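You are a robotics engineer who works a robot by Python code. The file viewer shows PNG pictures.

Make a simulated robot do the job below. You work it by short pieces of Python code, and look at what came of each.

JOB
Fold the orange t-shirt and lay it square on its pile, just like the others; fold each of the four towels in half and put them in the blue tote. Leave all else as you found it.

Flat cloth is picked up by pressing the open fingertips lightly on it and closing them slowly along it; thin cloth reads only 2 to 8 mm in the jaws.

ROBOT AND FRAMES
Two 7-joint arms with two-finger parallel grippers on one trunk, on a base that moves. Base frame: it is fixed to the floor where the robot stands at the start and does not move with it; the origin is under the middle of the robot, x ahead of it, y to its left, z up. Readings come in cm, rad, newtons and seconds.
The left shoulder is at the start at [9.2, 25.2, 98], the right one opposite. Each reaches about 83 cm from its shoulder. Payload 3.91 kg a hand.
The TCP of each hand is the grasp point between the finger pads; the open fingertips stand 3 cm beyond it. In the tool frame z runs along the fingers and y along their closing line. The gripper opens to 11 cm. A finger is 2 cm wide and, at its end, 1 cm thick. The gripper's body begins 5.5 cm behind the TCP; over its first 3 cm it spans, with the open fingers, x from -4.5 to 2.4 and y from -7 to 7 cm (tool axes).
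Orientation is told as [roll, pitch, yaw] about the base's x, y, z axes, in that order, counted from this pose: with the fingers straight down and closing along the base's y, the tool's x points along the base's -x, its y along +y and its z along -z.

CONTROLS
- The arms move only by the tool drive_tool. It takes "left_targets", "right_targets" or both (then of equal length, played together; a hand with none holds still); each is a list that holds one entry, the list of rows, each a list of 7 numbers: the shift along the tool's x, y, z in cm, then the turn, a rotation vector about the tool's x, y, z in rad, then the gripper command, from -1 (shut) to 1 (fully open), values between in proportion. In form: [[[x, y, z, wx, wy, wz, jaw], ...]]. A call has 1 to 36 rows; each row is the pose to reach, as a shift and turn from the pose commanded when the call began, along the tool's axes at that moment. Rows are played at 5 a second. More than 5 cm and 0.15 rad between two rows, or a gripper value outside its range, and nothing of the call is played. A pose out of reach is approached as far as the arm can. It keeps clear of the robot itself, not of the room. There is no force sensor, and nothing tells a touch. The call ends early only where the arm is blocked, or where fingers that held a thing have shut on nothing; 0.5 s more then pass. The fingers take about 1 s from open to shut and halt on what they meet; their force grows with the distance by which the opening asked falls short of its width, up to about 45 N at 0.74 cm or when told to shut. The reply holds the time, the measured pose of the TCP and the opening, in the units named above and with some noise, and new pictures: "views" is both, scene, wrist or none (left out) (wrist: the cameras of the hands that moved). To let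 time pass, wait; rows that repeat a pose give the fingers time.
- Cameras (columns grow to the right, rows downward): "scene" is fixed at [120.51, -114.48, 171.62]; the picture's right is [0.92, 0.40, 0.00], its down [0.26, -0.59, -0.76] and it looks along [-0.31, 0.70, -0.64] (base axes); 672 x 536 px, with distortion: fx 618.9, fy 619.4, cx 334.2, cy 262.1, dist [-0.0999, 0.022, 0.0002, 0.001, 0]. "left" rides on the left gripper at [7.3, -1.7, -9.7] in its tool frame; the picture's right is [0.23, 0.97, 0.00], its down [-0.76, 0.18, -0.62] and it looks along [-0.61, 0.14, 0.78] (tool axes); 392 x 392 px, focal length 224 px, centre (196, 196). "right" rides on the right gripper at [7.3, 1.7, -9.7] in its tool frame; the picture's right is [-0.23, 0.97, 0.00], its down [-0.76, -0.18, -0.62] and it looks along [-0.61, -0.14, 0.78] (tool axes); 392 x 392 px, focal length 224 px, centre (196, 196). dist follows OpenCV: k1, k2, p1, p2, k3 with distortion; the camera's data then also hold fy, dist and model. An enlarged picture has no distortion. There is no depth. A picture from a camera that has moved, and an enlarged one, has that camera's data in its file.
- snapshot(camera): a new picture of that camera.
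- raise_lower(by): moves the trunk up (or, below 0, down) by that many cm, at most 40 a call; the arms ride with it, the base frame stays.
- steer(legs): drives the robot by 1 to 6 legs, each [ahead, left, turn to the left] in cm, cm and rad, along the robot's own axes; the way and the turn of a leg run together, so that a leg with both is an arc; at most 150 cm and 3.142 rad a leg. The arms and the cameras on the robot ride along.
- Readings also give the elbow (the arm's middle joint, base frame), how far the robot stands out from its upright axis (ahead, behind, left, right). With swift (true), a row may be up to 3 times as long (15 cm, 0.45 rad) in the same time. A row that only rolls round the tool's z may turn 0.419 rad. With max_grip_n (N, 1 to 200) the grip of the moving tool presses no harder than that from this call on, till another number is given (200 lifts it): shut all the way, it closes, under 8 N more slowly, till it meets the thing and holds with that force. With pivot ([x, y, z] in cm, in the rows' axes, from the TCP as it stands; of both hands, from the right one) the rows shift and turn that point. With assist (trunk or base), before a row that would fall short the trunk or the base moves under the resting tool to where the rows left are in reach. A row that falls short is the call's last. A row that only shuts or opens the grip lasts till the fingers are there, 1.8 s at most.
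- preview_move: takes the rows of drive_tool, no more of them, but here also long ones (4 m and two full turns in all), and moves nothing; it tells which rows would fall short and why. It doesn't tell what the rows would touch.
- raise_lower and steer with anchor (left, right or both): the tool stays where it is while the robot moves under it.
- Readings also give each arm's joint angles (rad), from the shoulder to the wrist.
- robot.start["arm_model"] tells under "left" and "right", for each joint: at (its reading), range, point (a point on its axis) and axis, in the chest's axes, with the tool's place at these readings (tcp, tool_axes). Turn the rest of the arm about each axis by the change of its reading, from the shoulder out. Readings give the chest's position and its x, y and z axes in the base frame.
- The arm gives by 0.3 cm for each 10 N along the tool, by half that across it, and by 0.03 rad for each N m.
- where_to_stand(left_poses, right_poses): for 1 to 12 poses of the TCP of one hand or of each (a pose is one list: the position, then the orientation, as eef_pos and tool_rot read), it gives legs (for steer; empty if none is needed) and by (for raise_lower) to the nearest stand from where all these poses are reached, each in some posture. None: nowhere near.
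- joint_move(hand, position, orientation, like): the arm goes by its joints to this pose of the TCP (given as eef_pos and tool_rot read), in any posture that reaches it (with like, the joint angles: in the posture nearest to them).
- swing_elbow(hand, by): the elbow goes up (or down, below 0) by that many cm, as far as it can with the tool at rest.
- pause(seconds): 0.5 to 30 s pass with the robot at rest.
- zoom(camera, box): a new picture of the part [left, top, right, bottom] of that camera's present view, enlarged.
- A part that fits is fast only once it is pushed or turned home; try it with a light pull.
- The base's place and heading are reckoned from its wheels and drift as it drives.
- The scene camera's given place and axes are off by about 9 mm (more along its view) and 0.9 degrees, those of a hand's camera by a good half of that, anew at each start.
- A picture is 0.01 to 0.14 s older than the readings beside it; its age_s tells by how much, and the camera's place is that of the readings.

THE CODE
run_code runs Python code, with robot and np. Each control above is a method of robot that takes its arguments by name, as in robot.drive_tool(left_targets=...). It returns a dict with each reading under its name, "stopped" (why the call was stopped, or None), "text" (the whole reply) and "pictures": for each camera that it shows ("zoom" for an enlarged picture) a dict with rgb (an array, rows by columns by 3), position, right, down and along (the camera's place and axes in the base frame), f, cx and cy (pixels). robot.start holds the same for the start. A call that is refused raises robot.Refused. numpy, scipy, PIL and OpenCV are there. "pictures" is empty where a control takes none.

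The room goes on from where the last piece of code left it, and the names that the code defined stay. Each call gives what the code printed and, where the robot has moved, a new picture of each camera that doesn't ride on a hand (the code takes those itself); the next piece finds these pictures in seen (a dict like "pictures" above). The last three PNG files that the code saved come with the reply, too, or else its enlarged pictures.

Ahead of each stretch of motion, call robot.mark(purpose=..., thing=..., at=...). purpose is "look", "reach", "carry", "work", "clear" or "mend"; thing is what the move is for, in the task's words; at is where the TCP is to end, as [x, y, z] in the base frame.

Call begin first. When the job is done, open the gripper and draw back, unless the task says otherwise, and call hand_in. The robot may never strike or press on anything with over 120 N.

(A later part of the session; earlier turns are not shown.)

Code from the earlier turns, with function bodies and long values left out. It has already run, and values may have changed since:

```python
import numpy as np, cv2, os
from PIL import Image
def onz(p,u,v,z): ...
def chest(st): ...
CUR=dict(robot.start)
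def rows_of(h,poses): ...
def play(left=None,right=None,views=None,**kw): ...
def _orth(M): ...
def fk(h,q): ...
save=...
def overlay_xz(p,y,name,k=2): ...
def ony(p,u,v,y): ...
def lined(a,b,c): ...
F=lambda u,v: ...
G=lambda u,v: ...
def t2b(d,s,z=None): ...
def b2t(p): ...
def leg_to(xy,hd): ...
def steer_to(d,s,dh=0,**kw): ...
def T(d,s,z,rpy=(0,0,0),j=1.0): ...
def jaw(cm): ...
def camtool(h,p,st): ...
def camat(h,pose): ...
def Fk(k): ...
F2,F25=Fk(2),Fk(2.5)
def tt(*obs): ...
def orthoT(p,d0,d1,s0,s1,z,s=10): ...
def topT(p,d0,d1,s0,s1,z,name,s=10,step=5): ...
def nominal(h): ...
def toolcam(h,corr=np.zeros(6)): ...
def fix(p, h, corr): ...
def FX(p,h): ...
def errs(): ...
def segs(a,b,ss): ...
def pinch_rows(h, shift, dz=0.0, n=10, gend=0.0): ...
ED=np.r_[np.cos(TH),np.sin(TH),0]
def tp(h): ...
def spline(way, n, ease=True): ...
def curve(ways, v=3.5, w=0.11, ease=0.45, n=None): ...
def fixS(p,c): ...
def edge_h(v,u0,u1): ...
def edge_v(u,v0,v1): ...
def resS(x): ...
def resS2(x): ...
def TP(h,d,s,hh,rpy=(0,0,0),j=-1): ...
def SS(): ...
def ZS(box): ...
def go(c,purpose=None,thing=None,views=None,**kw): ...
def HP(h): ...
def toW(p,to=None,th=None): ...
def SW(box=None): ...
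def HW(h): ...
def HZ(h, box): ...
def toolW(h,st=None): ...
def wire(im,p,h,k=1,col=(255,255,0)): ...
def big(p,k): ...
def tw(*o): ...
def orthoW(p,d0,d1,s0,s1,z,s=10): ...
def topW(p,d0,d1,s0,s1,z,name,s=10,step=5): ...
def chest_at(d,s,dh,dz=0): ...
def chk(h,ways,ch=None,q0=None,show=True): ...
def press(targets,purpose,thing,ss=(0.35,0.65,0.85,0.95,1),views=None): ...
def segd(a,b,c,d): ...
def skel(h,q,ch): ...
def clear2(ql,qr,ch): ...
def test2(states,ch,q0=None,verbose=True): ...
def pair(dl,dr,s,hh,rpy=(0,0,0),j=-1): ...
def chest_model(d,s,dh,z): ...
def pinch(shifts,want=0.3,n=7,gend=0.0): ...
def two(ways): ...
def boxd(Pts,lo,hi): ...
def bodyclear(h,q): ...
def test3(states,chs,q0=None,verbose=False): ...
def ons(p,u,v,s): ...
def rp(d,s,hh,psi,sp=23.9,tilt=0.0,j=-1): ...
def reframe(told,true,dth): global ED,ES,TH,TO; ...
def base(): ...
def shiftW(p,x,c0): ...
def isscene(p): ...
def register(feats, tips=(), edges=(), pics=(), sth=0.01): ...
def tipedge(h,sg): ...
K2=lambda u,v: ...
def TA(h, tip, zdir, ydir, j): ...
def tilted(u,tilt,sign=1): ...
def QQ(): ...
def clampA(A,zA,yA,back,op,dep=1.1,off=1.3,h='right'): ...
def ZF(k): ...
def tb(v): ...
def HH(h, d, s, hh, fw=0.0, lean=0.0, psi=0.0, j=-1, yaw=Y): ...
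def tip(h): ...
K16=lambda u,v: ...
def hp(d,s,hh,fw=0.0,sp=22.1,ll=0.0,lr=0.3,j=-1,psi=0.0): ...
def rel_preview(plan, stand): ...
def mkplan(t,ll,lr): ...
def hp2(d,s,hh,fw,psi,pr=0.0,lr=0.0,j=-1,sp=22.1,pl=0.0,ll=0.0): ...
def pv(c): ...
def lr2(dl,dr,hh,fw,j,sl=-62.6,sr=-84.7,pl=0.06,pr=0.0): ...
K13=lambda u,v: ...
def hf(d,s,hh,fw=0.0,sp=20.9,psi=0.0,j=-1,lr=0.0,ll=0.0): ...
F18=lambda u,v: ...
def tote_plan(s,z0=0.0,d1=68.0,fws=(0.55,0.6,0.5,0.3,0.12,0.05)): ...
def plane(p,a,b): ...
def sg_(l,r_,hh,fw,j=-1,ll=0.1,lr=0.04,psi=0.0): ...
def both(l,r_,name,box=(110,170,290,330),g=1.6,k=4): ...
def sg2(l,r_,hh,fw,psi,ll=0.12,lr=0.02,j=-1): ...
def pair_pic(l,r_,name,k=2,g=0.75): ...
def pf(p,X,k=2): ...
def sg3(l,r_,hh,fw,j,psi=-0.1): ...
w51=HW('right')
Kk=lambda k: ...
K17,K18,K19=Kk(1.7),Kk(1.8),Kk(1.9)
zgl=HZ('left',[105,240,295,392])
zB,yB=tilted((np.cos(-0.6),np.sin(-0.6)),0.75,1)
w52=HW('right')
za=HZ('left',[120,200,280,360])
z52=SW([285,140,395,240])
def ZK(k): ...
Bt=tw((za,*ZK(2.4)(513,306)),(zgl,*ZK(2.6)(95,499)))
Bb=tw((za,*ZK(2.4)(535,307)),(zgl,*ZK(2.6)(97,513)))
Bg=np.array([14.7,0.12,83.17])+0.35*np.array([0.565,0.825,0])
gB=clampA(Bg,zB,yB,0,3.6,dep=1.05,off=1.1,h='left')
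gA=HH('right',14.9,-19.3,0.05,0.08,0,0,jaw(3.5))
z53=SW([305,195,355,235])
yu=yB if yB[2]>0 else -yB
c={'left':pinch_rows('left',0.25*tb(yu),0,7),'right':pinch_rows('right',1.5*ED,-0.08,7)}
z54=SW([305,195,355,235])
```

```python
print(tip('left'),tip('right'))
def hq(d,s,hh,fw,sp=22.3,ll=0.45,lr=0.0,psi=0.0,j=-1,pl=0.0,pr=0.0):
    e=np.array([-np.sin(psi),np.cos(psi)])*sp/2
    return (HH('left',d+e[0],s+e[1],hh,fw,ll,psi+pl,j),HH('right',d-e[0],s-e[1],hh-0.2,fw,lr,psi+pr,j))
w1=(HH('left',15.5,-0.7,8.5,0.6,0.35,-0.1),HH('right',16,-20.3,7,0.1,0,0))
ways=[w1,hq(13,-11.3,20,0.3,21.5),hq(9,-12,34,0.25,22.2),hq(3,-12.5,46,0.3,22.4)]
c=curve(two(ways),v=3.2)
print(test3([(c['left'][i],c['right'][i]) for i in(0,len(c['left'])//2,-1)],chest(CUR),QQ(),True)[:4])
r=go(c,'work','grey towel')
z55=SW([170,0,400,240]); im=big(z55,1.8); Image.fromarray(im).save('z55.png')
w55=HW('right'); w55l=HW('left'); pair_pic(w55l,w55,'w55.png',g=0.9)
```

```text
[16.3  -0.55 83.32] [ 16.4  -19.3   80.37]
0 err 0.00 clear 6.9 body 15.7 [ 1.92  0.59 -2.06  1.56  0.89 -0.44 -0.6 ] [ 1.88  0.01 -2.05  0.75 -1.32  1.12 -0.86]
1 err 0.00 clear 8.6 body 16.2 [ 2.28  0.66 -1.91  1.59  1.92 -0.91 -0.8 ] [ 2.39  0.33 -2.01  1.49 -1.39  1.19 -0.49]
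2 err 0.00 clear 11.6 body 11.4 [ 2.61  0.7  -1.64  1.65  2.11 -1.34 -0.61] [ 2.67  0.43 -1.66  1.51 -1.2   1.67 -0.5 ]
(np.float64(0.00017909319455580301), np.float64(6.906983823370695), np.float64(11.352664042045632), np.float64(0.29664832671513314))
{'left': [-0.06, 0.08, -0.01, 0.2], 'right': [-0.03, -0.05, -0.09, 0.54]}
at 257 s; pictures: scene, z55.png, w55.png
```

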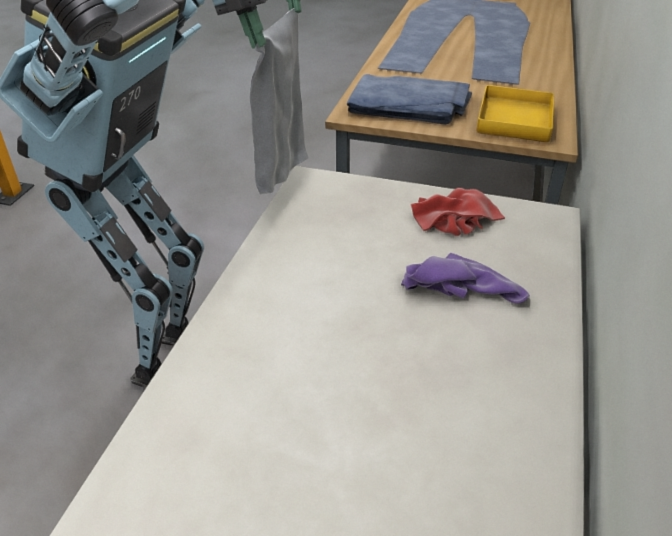

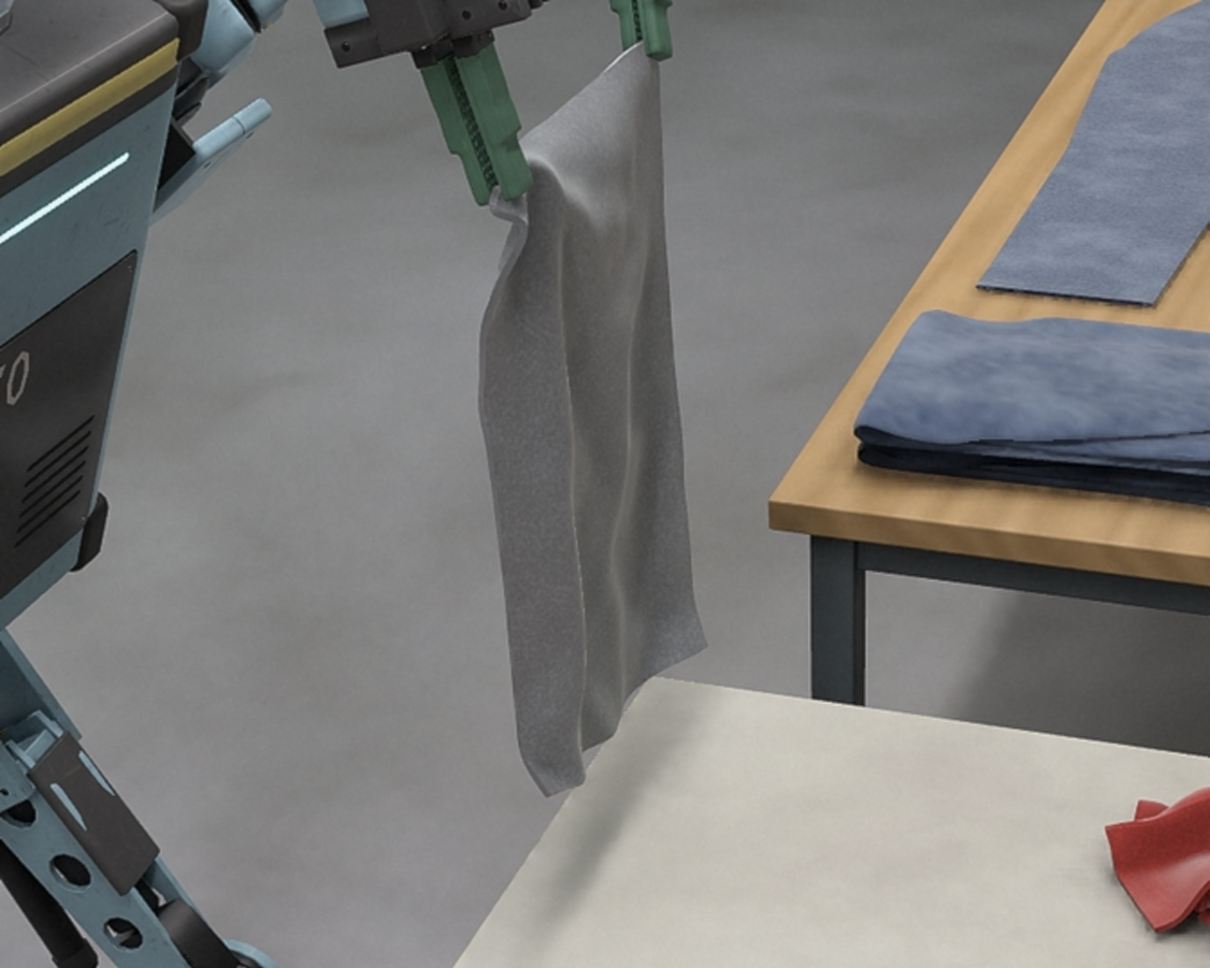

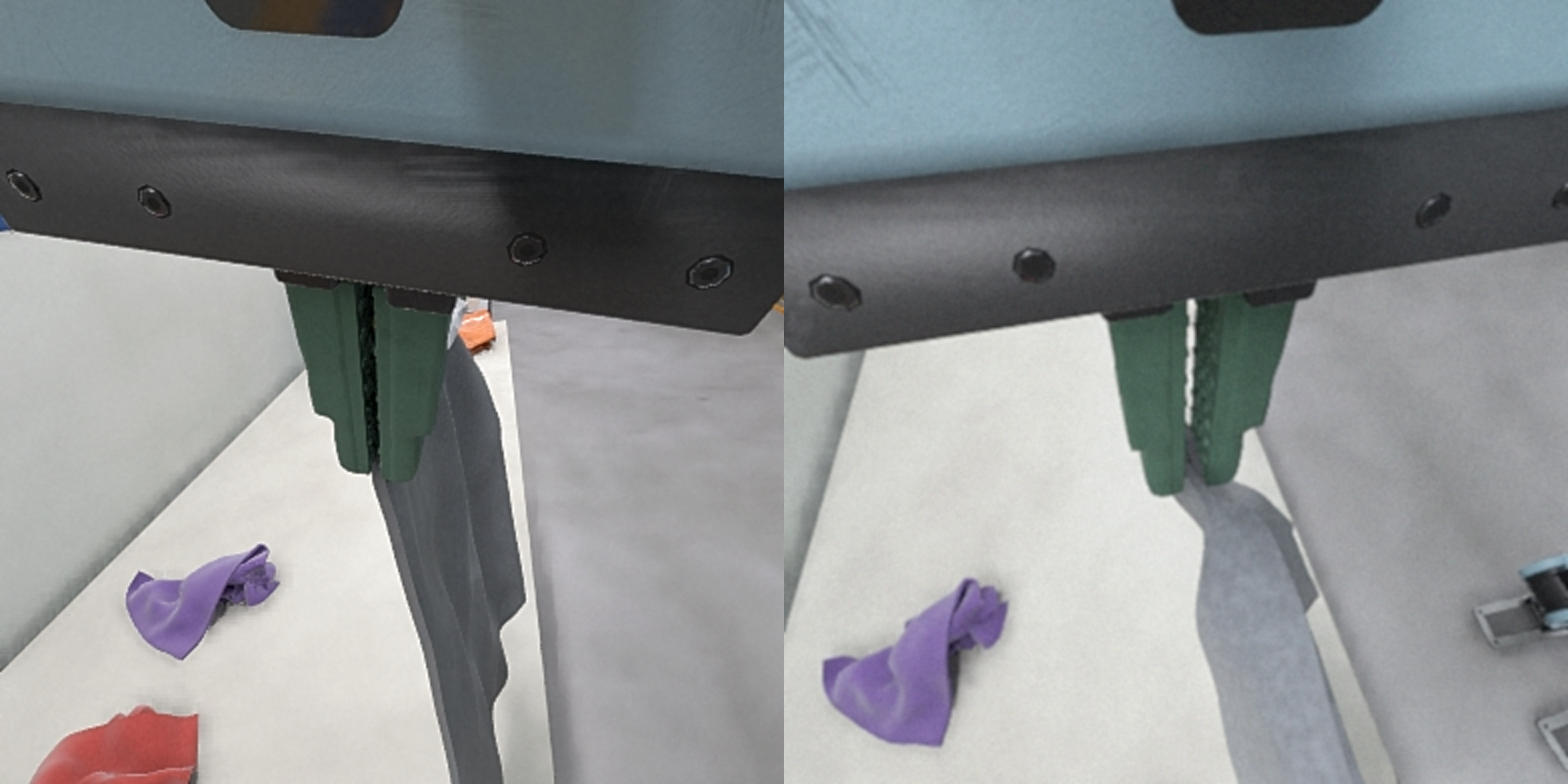

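```python
print(tip('left'),tip('right'))
RB=tw((z55,*K18(546,796)),(w55l,*F2(524,600)),(w55,*F2(1316-784,596))); print('right bottom',RB)
print('left bottom',ons(z55,*K18(707,646),-0.3),ons(z55,*K18(707,646),-1.5))
zt=SW([235,0,315,70]); im=big(zt,1.6); wire(im,zt,'left',1.6);wire(im,zt,'right',1.6); Image.fromarray(im).save('zt.png')
zpl2=HZ('left',[50,255,155,345]); save(zpl2,'zpl2.png',2.2)
zpr2=HZ('right',[5,275,125,385]); save(zpr2,'zpr2.png',2.2)
```

```text
[  3.    -1.3  126.15] [  3.  -23.7 126.2]
right bottom (array([  0.47, -25.58,  89.77]), array([2.15, 1.37, 1.04]))
left bottom [ 4.73 -0.3  86.57] [ 5.15 -1.5  87.29]
at 259 s; pictures: zt.png, zpl2.png, zpr2.png
```

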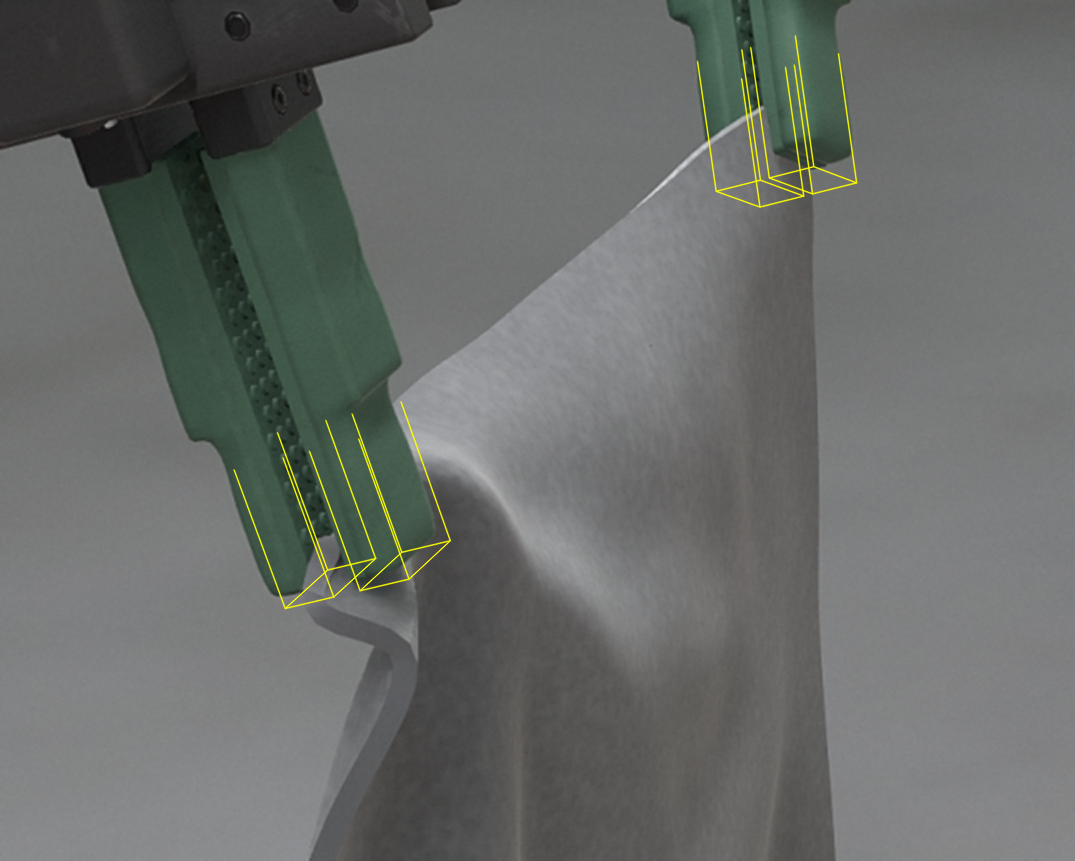

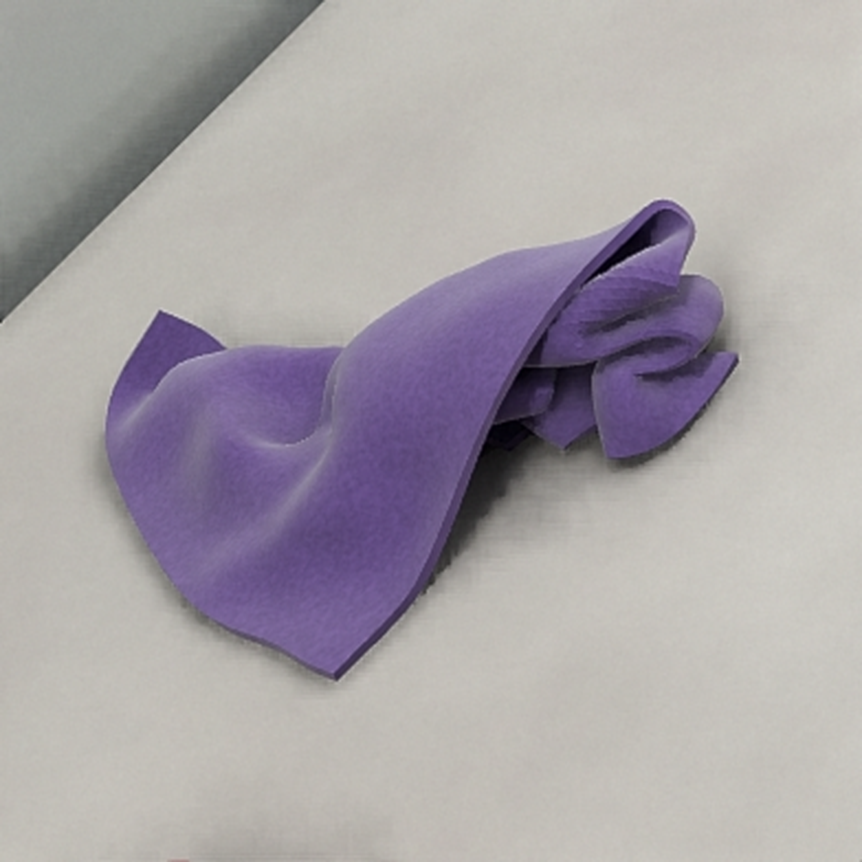

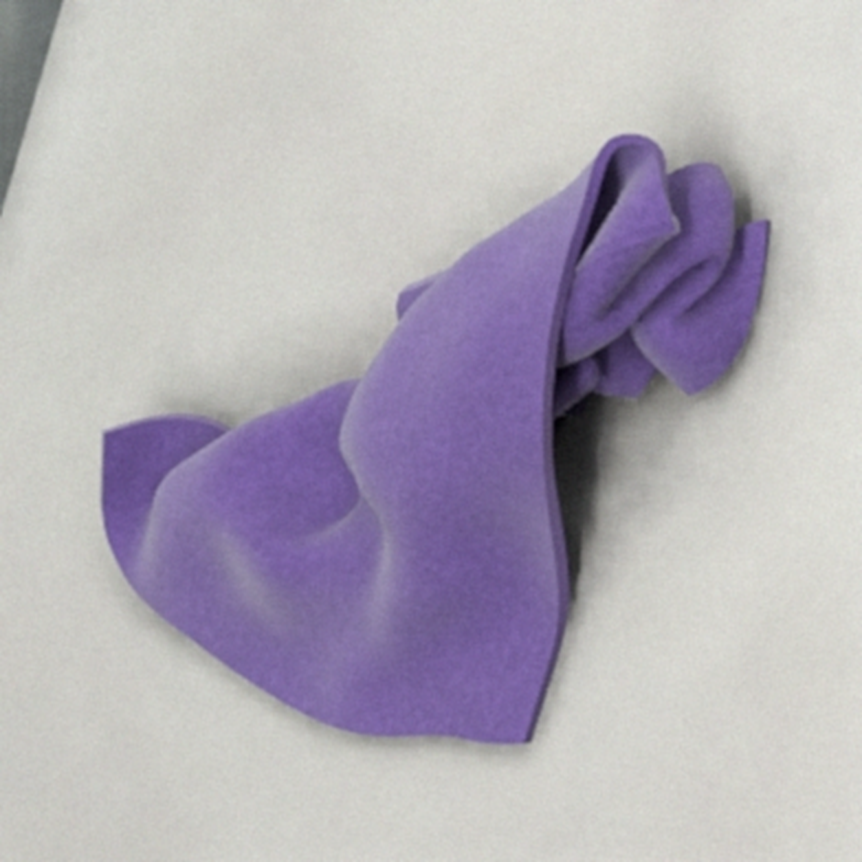

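```python
def hr(dl,dr,s,hl,hr_,fw,sp=22.3,ll=0.45,lr=0.0,j=-1,pl=0.0,pr=0.0,fr=None):
    return (HH('left',dl,s+sp/2,hl,fw,ll,pl,j),HH('right',dr,s-sp/2,hr_-0.2,fw if fr is None else fr,lr,pr,j))
SG=-13.0
lay=[hr(-3,-3,SG,44,43.3,0.25),hr(-5.5,-5.5,SG,34,33,0.1),hr(6,5.6,SG,28,27,0.35),hr(16,15.2,SG,21.5,20.7,0.6),hr(21.5,20.5,SG,16.5,15.8,0.8)]
for fw,pr in[(0.87,-0.06),(0.9,-0.15),(1.0,-0.2),(1.0,-0.3),(1.1,-0.3)]:
    fold=[hr(13.5,13.5,SG,17,16,0.82,pr=pr/2),hr(3.5,4,SG,11.7,11,fw,pr=pr),hr(-3,-2.2,SG,1.9,1.9,fw,pr=pr,ll=0.4),hr(-4.5,-4.5,SG,2.5,2.5,fw,pr=pr,ll=0.2),hr(-4.5,-4.5,SG,0,0,fw,pr=pr,ll=0.1),hr(-2.4,-2.4,SG,0,0,fw,pr=pr,ll=0.1)]
    pl_=lay+fold
    print(fw,pr,robot.preview_move(left_targets=[rows_of('left',[w[0] for w in pl_])],right_targets=[rows_of('right',[w[1] for w in pl_])])['text'][:250])
```

```text
0.87 -0.06 every row is in reach
0.9 -0.15 every row is in reach
1.0 -0.2 every row is in reach
1.0 -0.3 every row is in reach
1.1 -0.3 every row is in reach
at 259 s; pictures: scene
```

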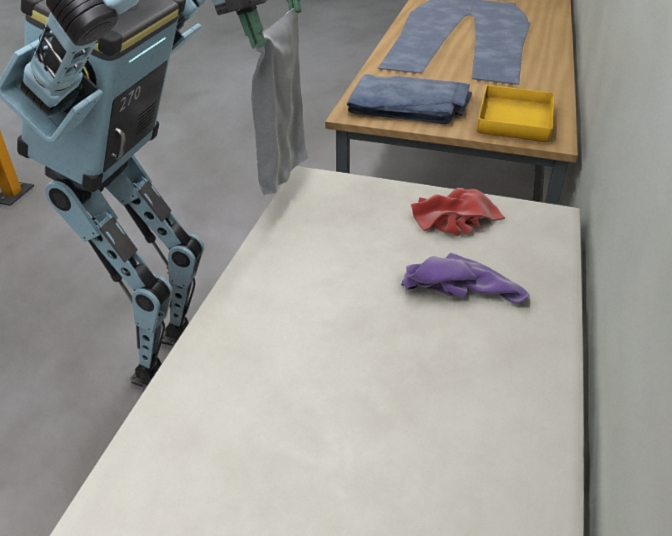

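```python
lay=[hr(-4.5,-4.5,SG,44.5,43.8,0.2),hr(-7,-7,SG,38.5,37.6,0.1),hr(-5.5,-5.5,SG,33,32,0.1),hr(6,5.6,SG,27.5,26.6,0.35),hr(15,14.2,SG,21.7,20.9,0.58),hr(21,20,SG,16.5,15.8,0.78,pr=-0.04)]
c=curve(two(lay),v=2.8); print(len(c['left']))
r=go(c,'work','grey towel')
z56=SW([225,110,405,270]); im=big(z56,1.8); wire(im,z56,'left',1.8);wire(im,z56,'right',1.8); Image.fromarray(im).save('z56.png')
w56=HW('right'); w56l=HW('left'); pair_pic(w56l,w56,'w56.png',g=0.9)
```

```text
18
{'left': [-0.05, 0.04, -0.03, 0.2], 'right': [-0.05, -0.05, 0.02, 0.31]}
at 264 s; pictures: scene, z56.png, w56.png
```

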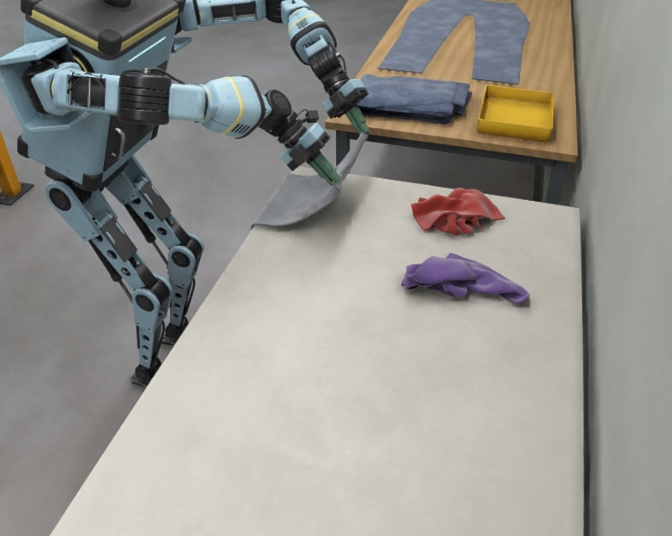

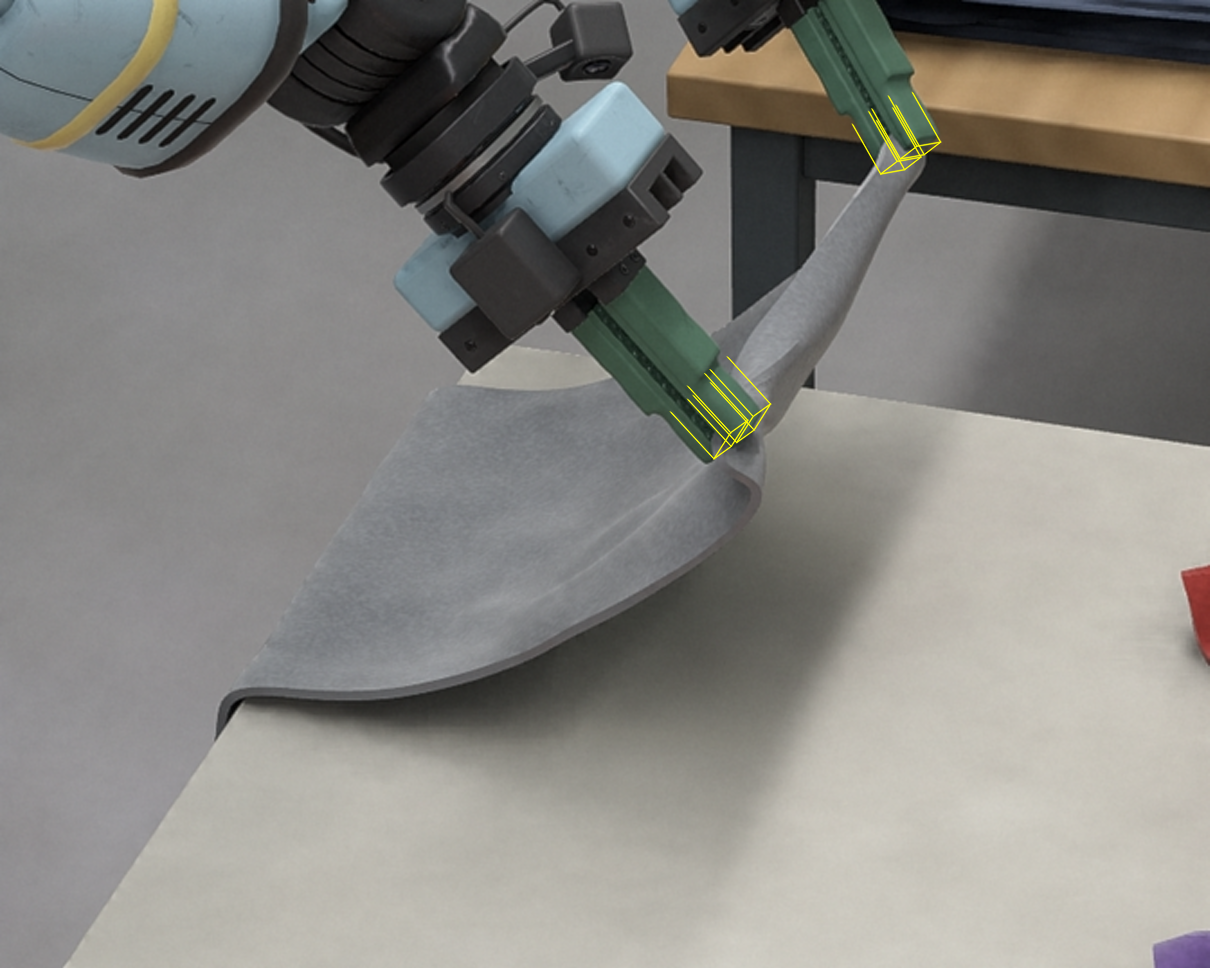

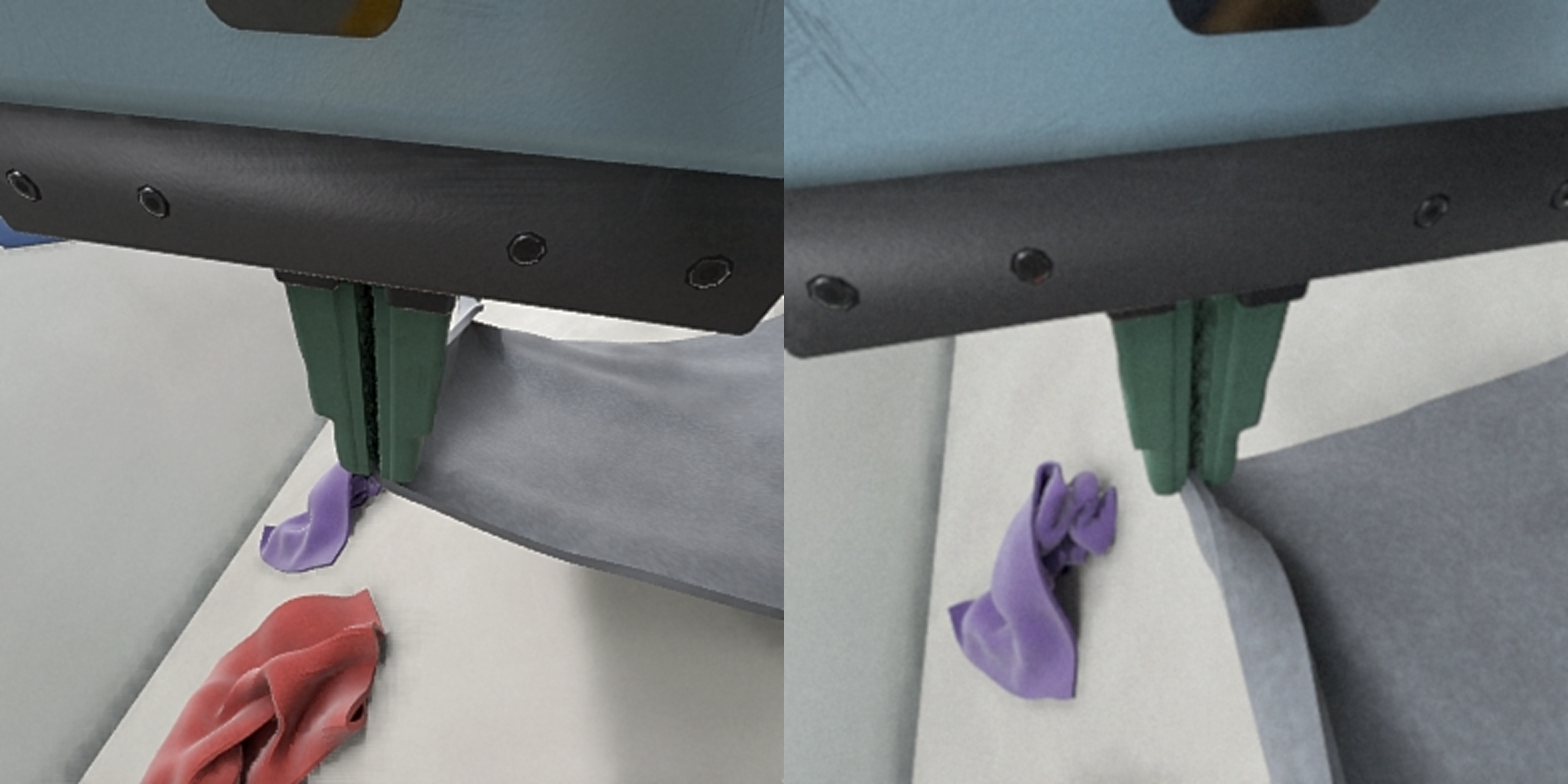

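```python
print(tip('left'),tip('right'))
print('edge crossing R',onz(z56,*K18(243,694),80.3),'L',onz(z56,*K18(457,385),80.3))
sR=onz(z56,*K18(243,694),80.3)[1]
pts=[(243,694),(320,697),(400,692),(480,671),(560,638),(640,595),(710,548),(752,510),(752,482),(722,458)]
P=np.array([ons(z56,*K18(*uv),sR+(-25.2-sR)*i/9) for i,uv in enumerate(pts)]); print(P); print('arc',np.linalg.norm(np.diff(P,axis=0),axis=1).sum())
print([ons(z56,*K18(*uv),sR) for uv in[(226,705),(219,735)]])
zt=SW([235,205,285,250]); save(zt,'zt.png',1.3,False)
```

```text
[21.   -1.85 96.65] [ 20.   -24.15  96.  ]
edge crossing R [ -1.82 -25.71  80.3 ] L [-1.63  0.59 80.3 ]
[[ -1.82 -25.71  80.3 ]
 [  1.7  -25.65  80.8 ]
 [  5.34 -25.6   81.73]
 [  8.96 -25.54  83.46]
 [ 12.51 -25.48  85.76]
 [ 15.98 -25.43  88.47]
 [ 18.92 -25.37  91.2 ]
 [ 20.64 -25.31  93.24]
 [ 20.62 -25.26  94.49]
 [ 19.4  -25.2   95.33]]
arc 29.375365635038136
[array([ -2.67, -25.71,  79.56]), array([ -3.17, -25.71,  77.87])]
at 265 s; pictures: zt.png
```

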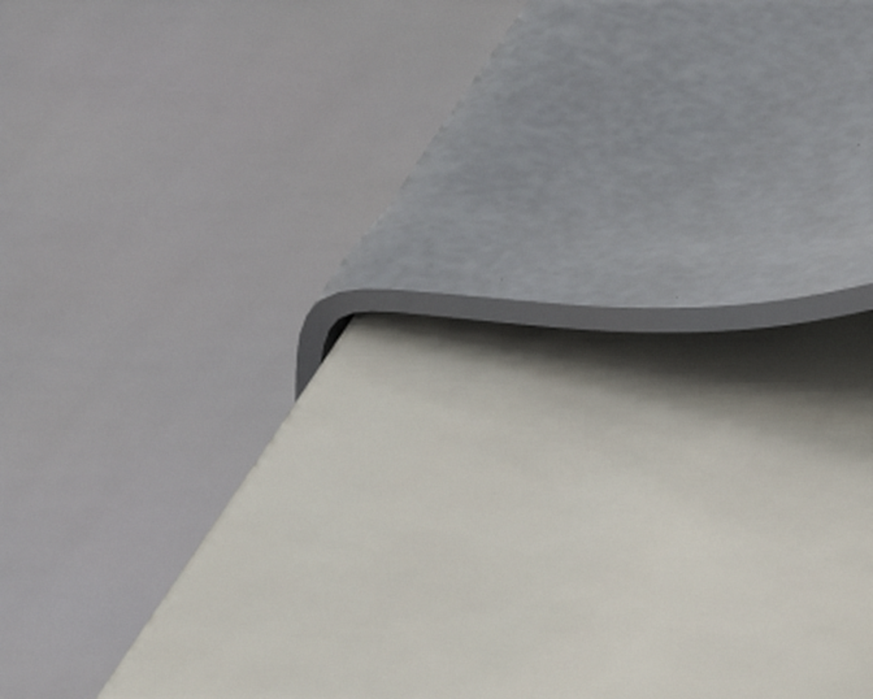

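```python
lay=[hr(25.3,24.4,SG,12.3,11.8,0.78,sp=22.1,pr=-0.04),hr(28.6,27.8,SG,8.6,8.4,0.78,sp=22.0,pr=-0.04)]
c=curve(two(lay),v=1.9); print(len(c['left']))
r=go(c,'work','grey towel')
z57=SW([225,110,405,270]); im=big(z57,1.8); Image.fromarray(im).save('z57.png')
zt=SW([235,160,315,245]); save(zt,'zt.png',1.5,False)
w57=HW('right'); w57l=HW('left'); pair_pic(w57l,w57,'w57.png',g=0.9)
```

```text
6
{'left': [-0.05, 0.07, -0.04, 0.2], 'right': [-0.02, -0.08, 0.02, 0.31]}
at 267 s; pictures: scene, z57.png, zt.png, w57.png
```

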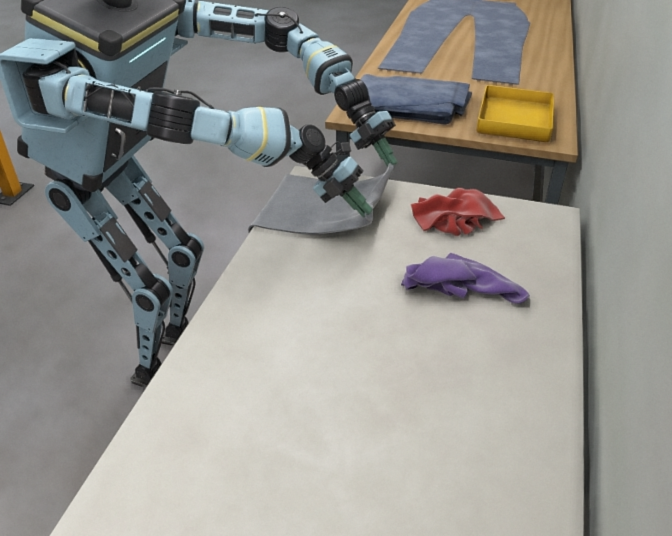

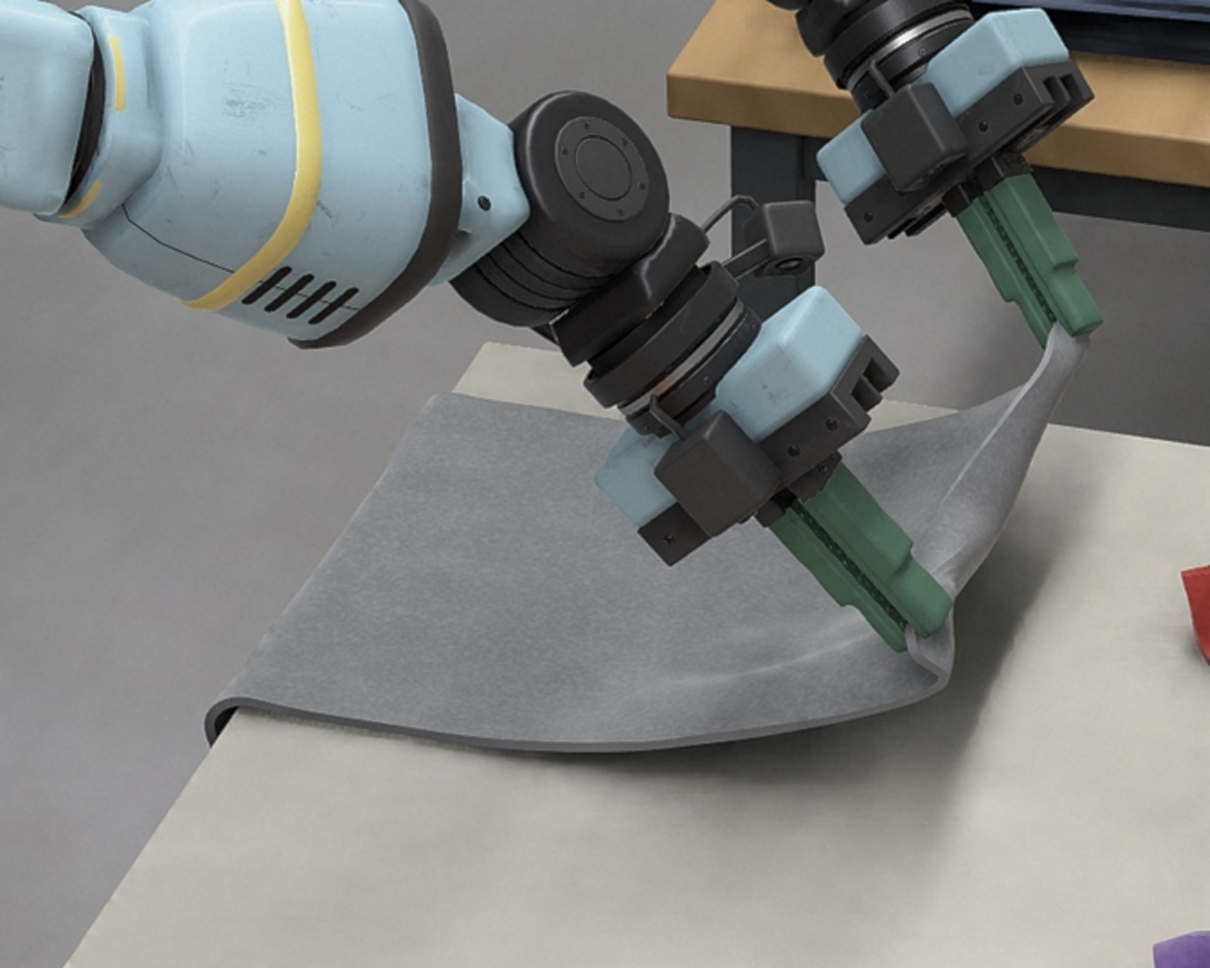

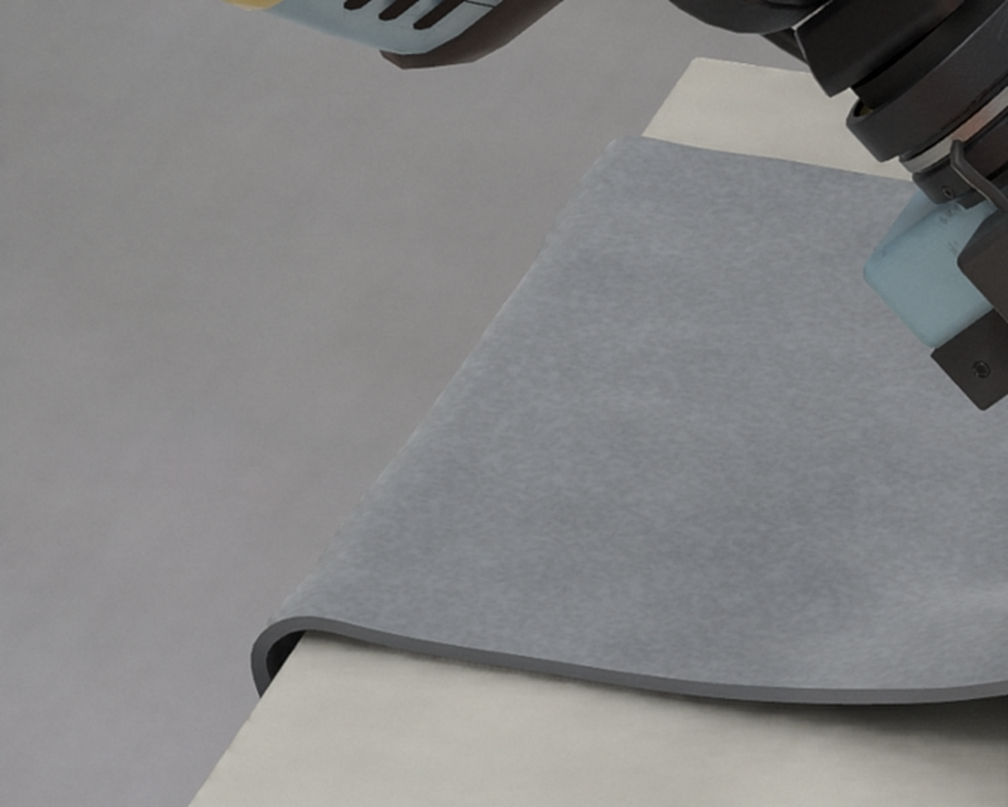

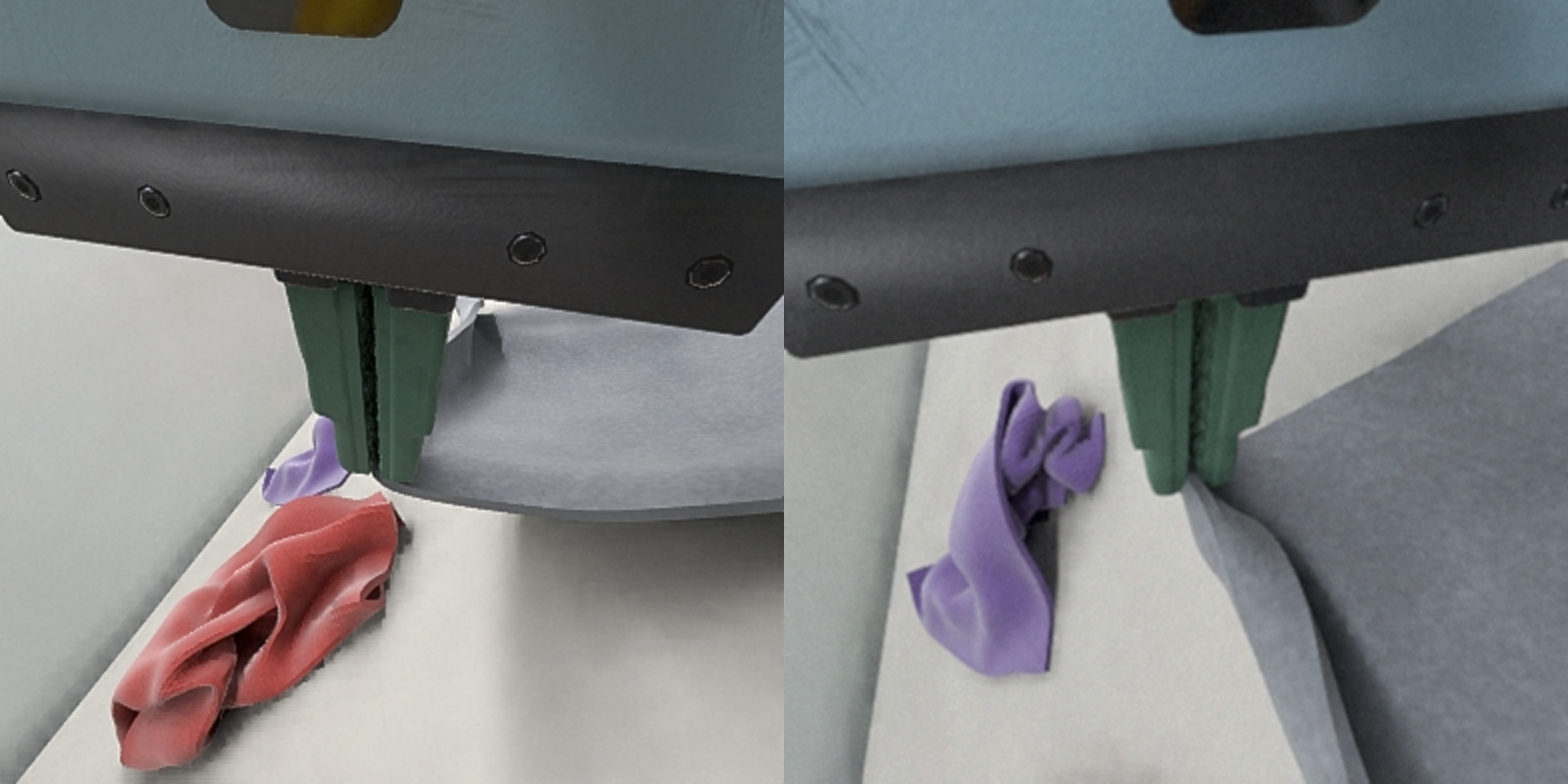

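```python
sR=onz(z57,*K18(238,705),80.45)[1]; print(onz(z57,*K18(238,705),80.45),onz(z57,*K18(400,730),80.25),onz(z57,*K18(452,394),80.6),onz(z57,*K18(600,418),80.45))
sR=-26.0
pts=[(238,703),(300,714),(400,730),(500,743),(600,747),(700,741),(800,727),(880,710),(943,685),(925,660),(910,635)]
P=np.array([ons(z57,*K18(*uv),sR+(-25.2-sR)*i/10) for i,uv in enumerate(pts)]); print(P); print('arc',np.linalg.norm(np.diff(P,axis=0),axis=1).sum())
print([ons(z57,*K18(*uv),sR) for uv in[(220,708),(210,725),(213,745)]])
```

```text
[ -1.63 -26.7   80.45] [  5.48 -26.25  80.25] [-1.4  -0.72 80.6 ] [ 5.95 -0.64 80.45]
[[ -1.96 -26.    80.  ]
 [  0.83 -25.92  79.92]
 [  5.31 -25.84  79.93]
 [  9.74 -25.76  80.09]
 [ 14.13 -25.68  80.71]
 [ 18.45 -25.6   81.83]
 [ 22.68 -25.52  83.33]
 [ 25.98 -25.44  84.78]
 [ 28.51 -25.36  86.44]
 [ 27.72 -25.28  87.45]
 [ 27.07 -25.2   88.47]]
arc 34.215520362421685
[array([ -2.83, -26.  ,  79.57]), array([ -3.39, -26.  ,  78.56]), array([ -3.36, -26.  ,  77.5 ])]
at 267 s; pictures: none, as the robot has not moved
```

```python
lay=[hr(29,28.2,SG,12.5,12.2,0.8,sp=22.0,pr=-0.04),hr(27.5,26.8,SG,16.8,16.3,0.82,sp=22.0,pr=-0.04)]
c=curve(two(lay),v=1.7); print(len(c['left']))
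r=go(c,'work','grey towel')
z58=SW([225,110,405,270]); im=big(z58,1.8); Image.fromarray(im).save('z58.png')
topW(z58,-8,35,-35,10,80.35,'t58.png',16)
```

```text
5
{'left': [-0.1, 0.08, -0.07, 0.2], 'right': [-0.03, -0.06, 0.0, 0.31]}
at 269 s; pictures: scene, z58.png, t58.png
```

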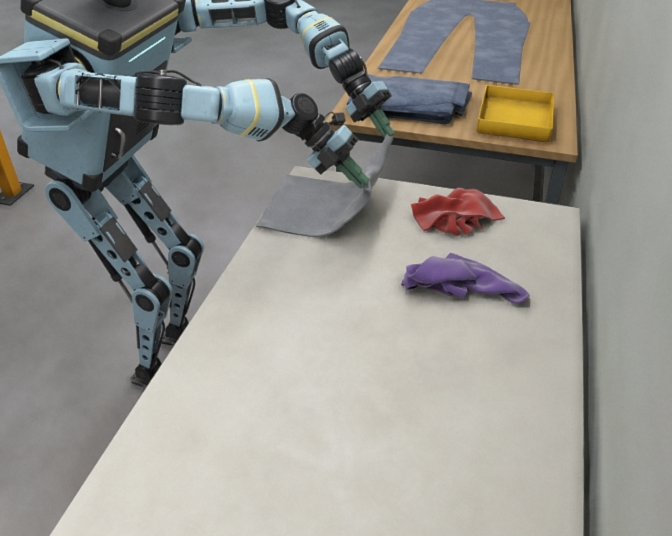

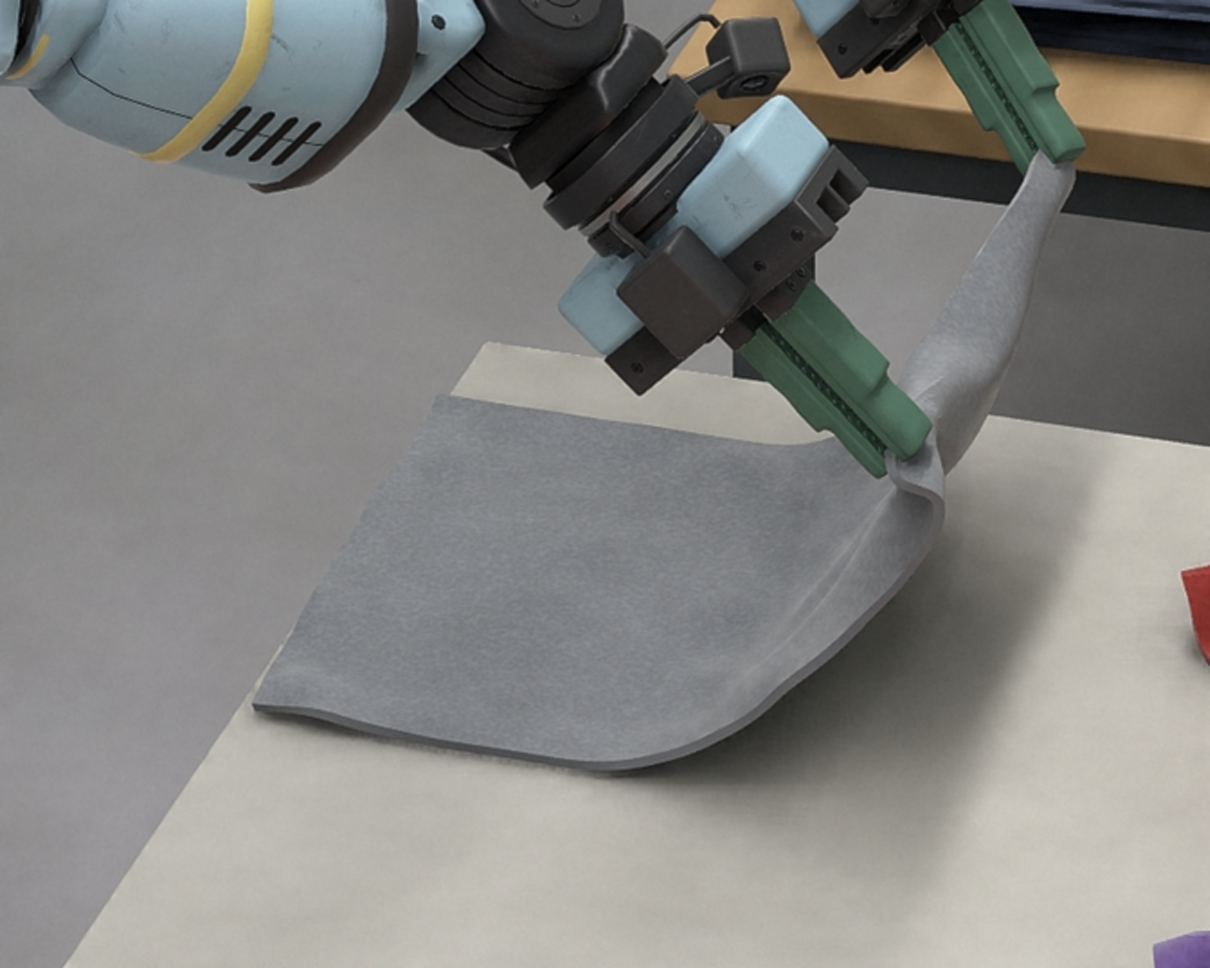

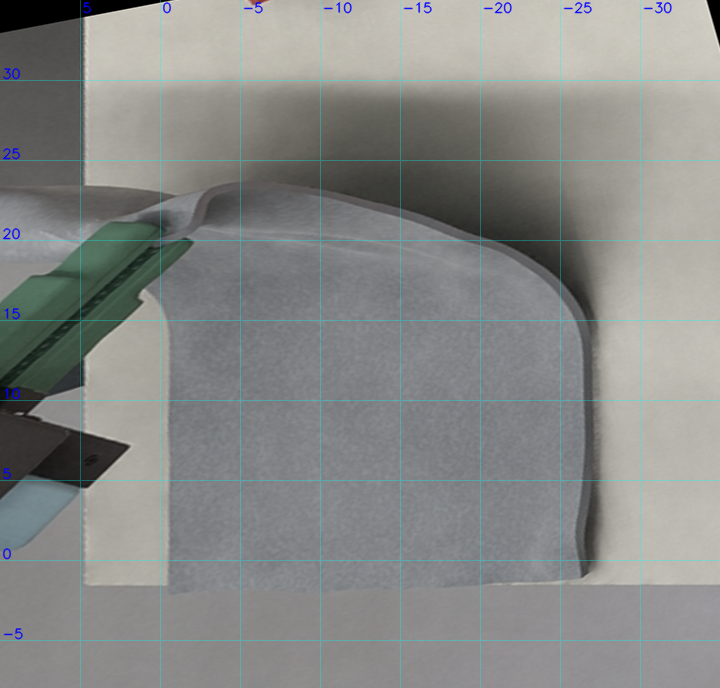

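```python
SG=-13.35
fold=[hr(17,17,SG+0.2,17.5,16.9,0.84,sp=22.1,pr=-0.05),hr(6.2,7.2,SG,12,11.6,0.87,sp=22.1,pr=-0.06),hr(1.2,2.7,SG,6.3,6.2,0.87,sp=22.1,pr=-0.06,ll=0.42),hr(-0.9,0.7,SG,2.0,1.9,0.87,sp=22.2,pr=-0.06,ll=0.4)]
c=curve(two(fold),v=2.6); print(len(c['left']))
r=go(c,'work','grey towel')
z59=SW([225,140,365,260]); im=big(z59,1.8); Image.fromarray(im).save('z59.png')
w59=HW('right'); w59l=HW('left'); pair_pic(w59l,w59,'w59.png',g=0.9)
both(None,None,'b59.png',g=1.25)
```

```text
14
{'left': [-0.05, 0.07, -0.01, 0.2], 'right': [-0.04, -0.03, 0.01, 0.31]}
at 272 s; pictures: scene, z59.png, w59.png, b59.png
```

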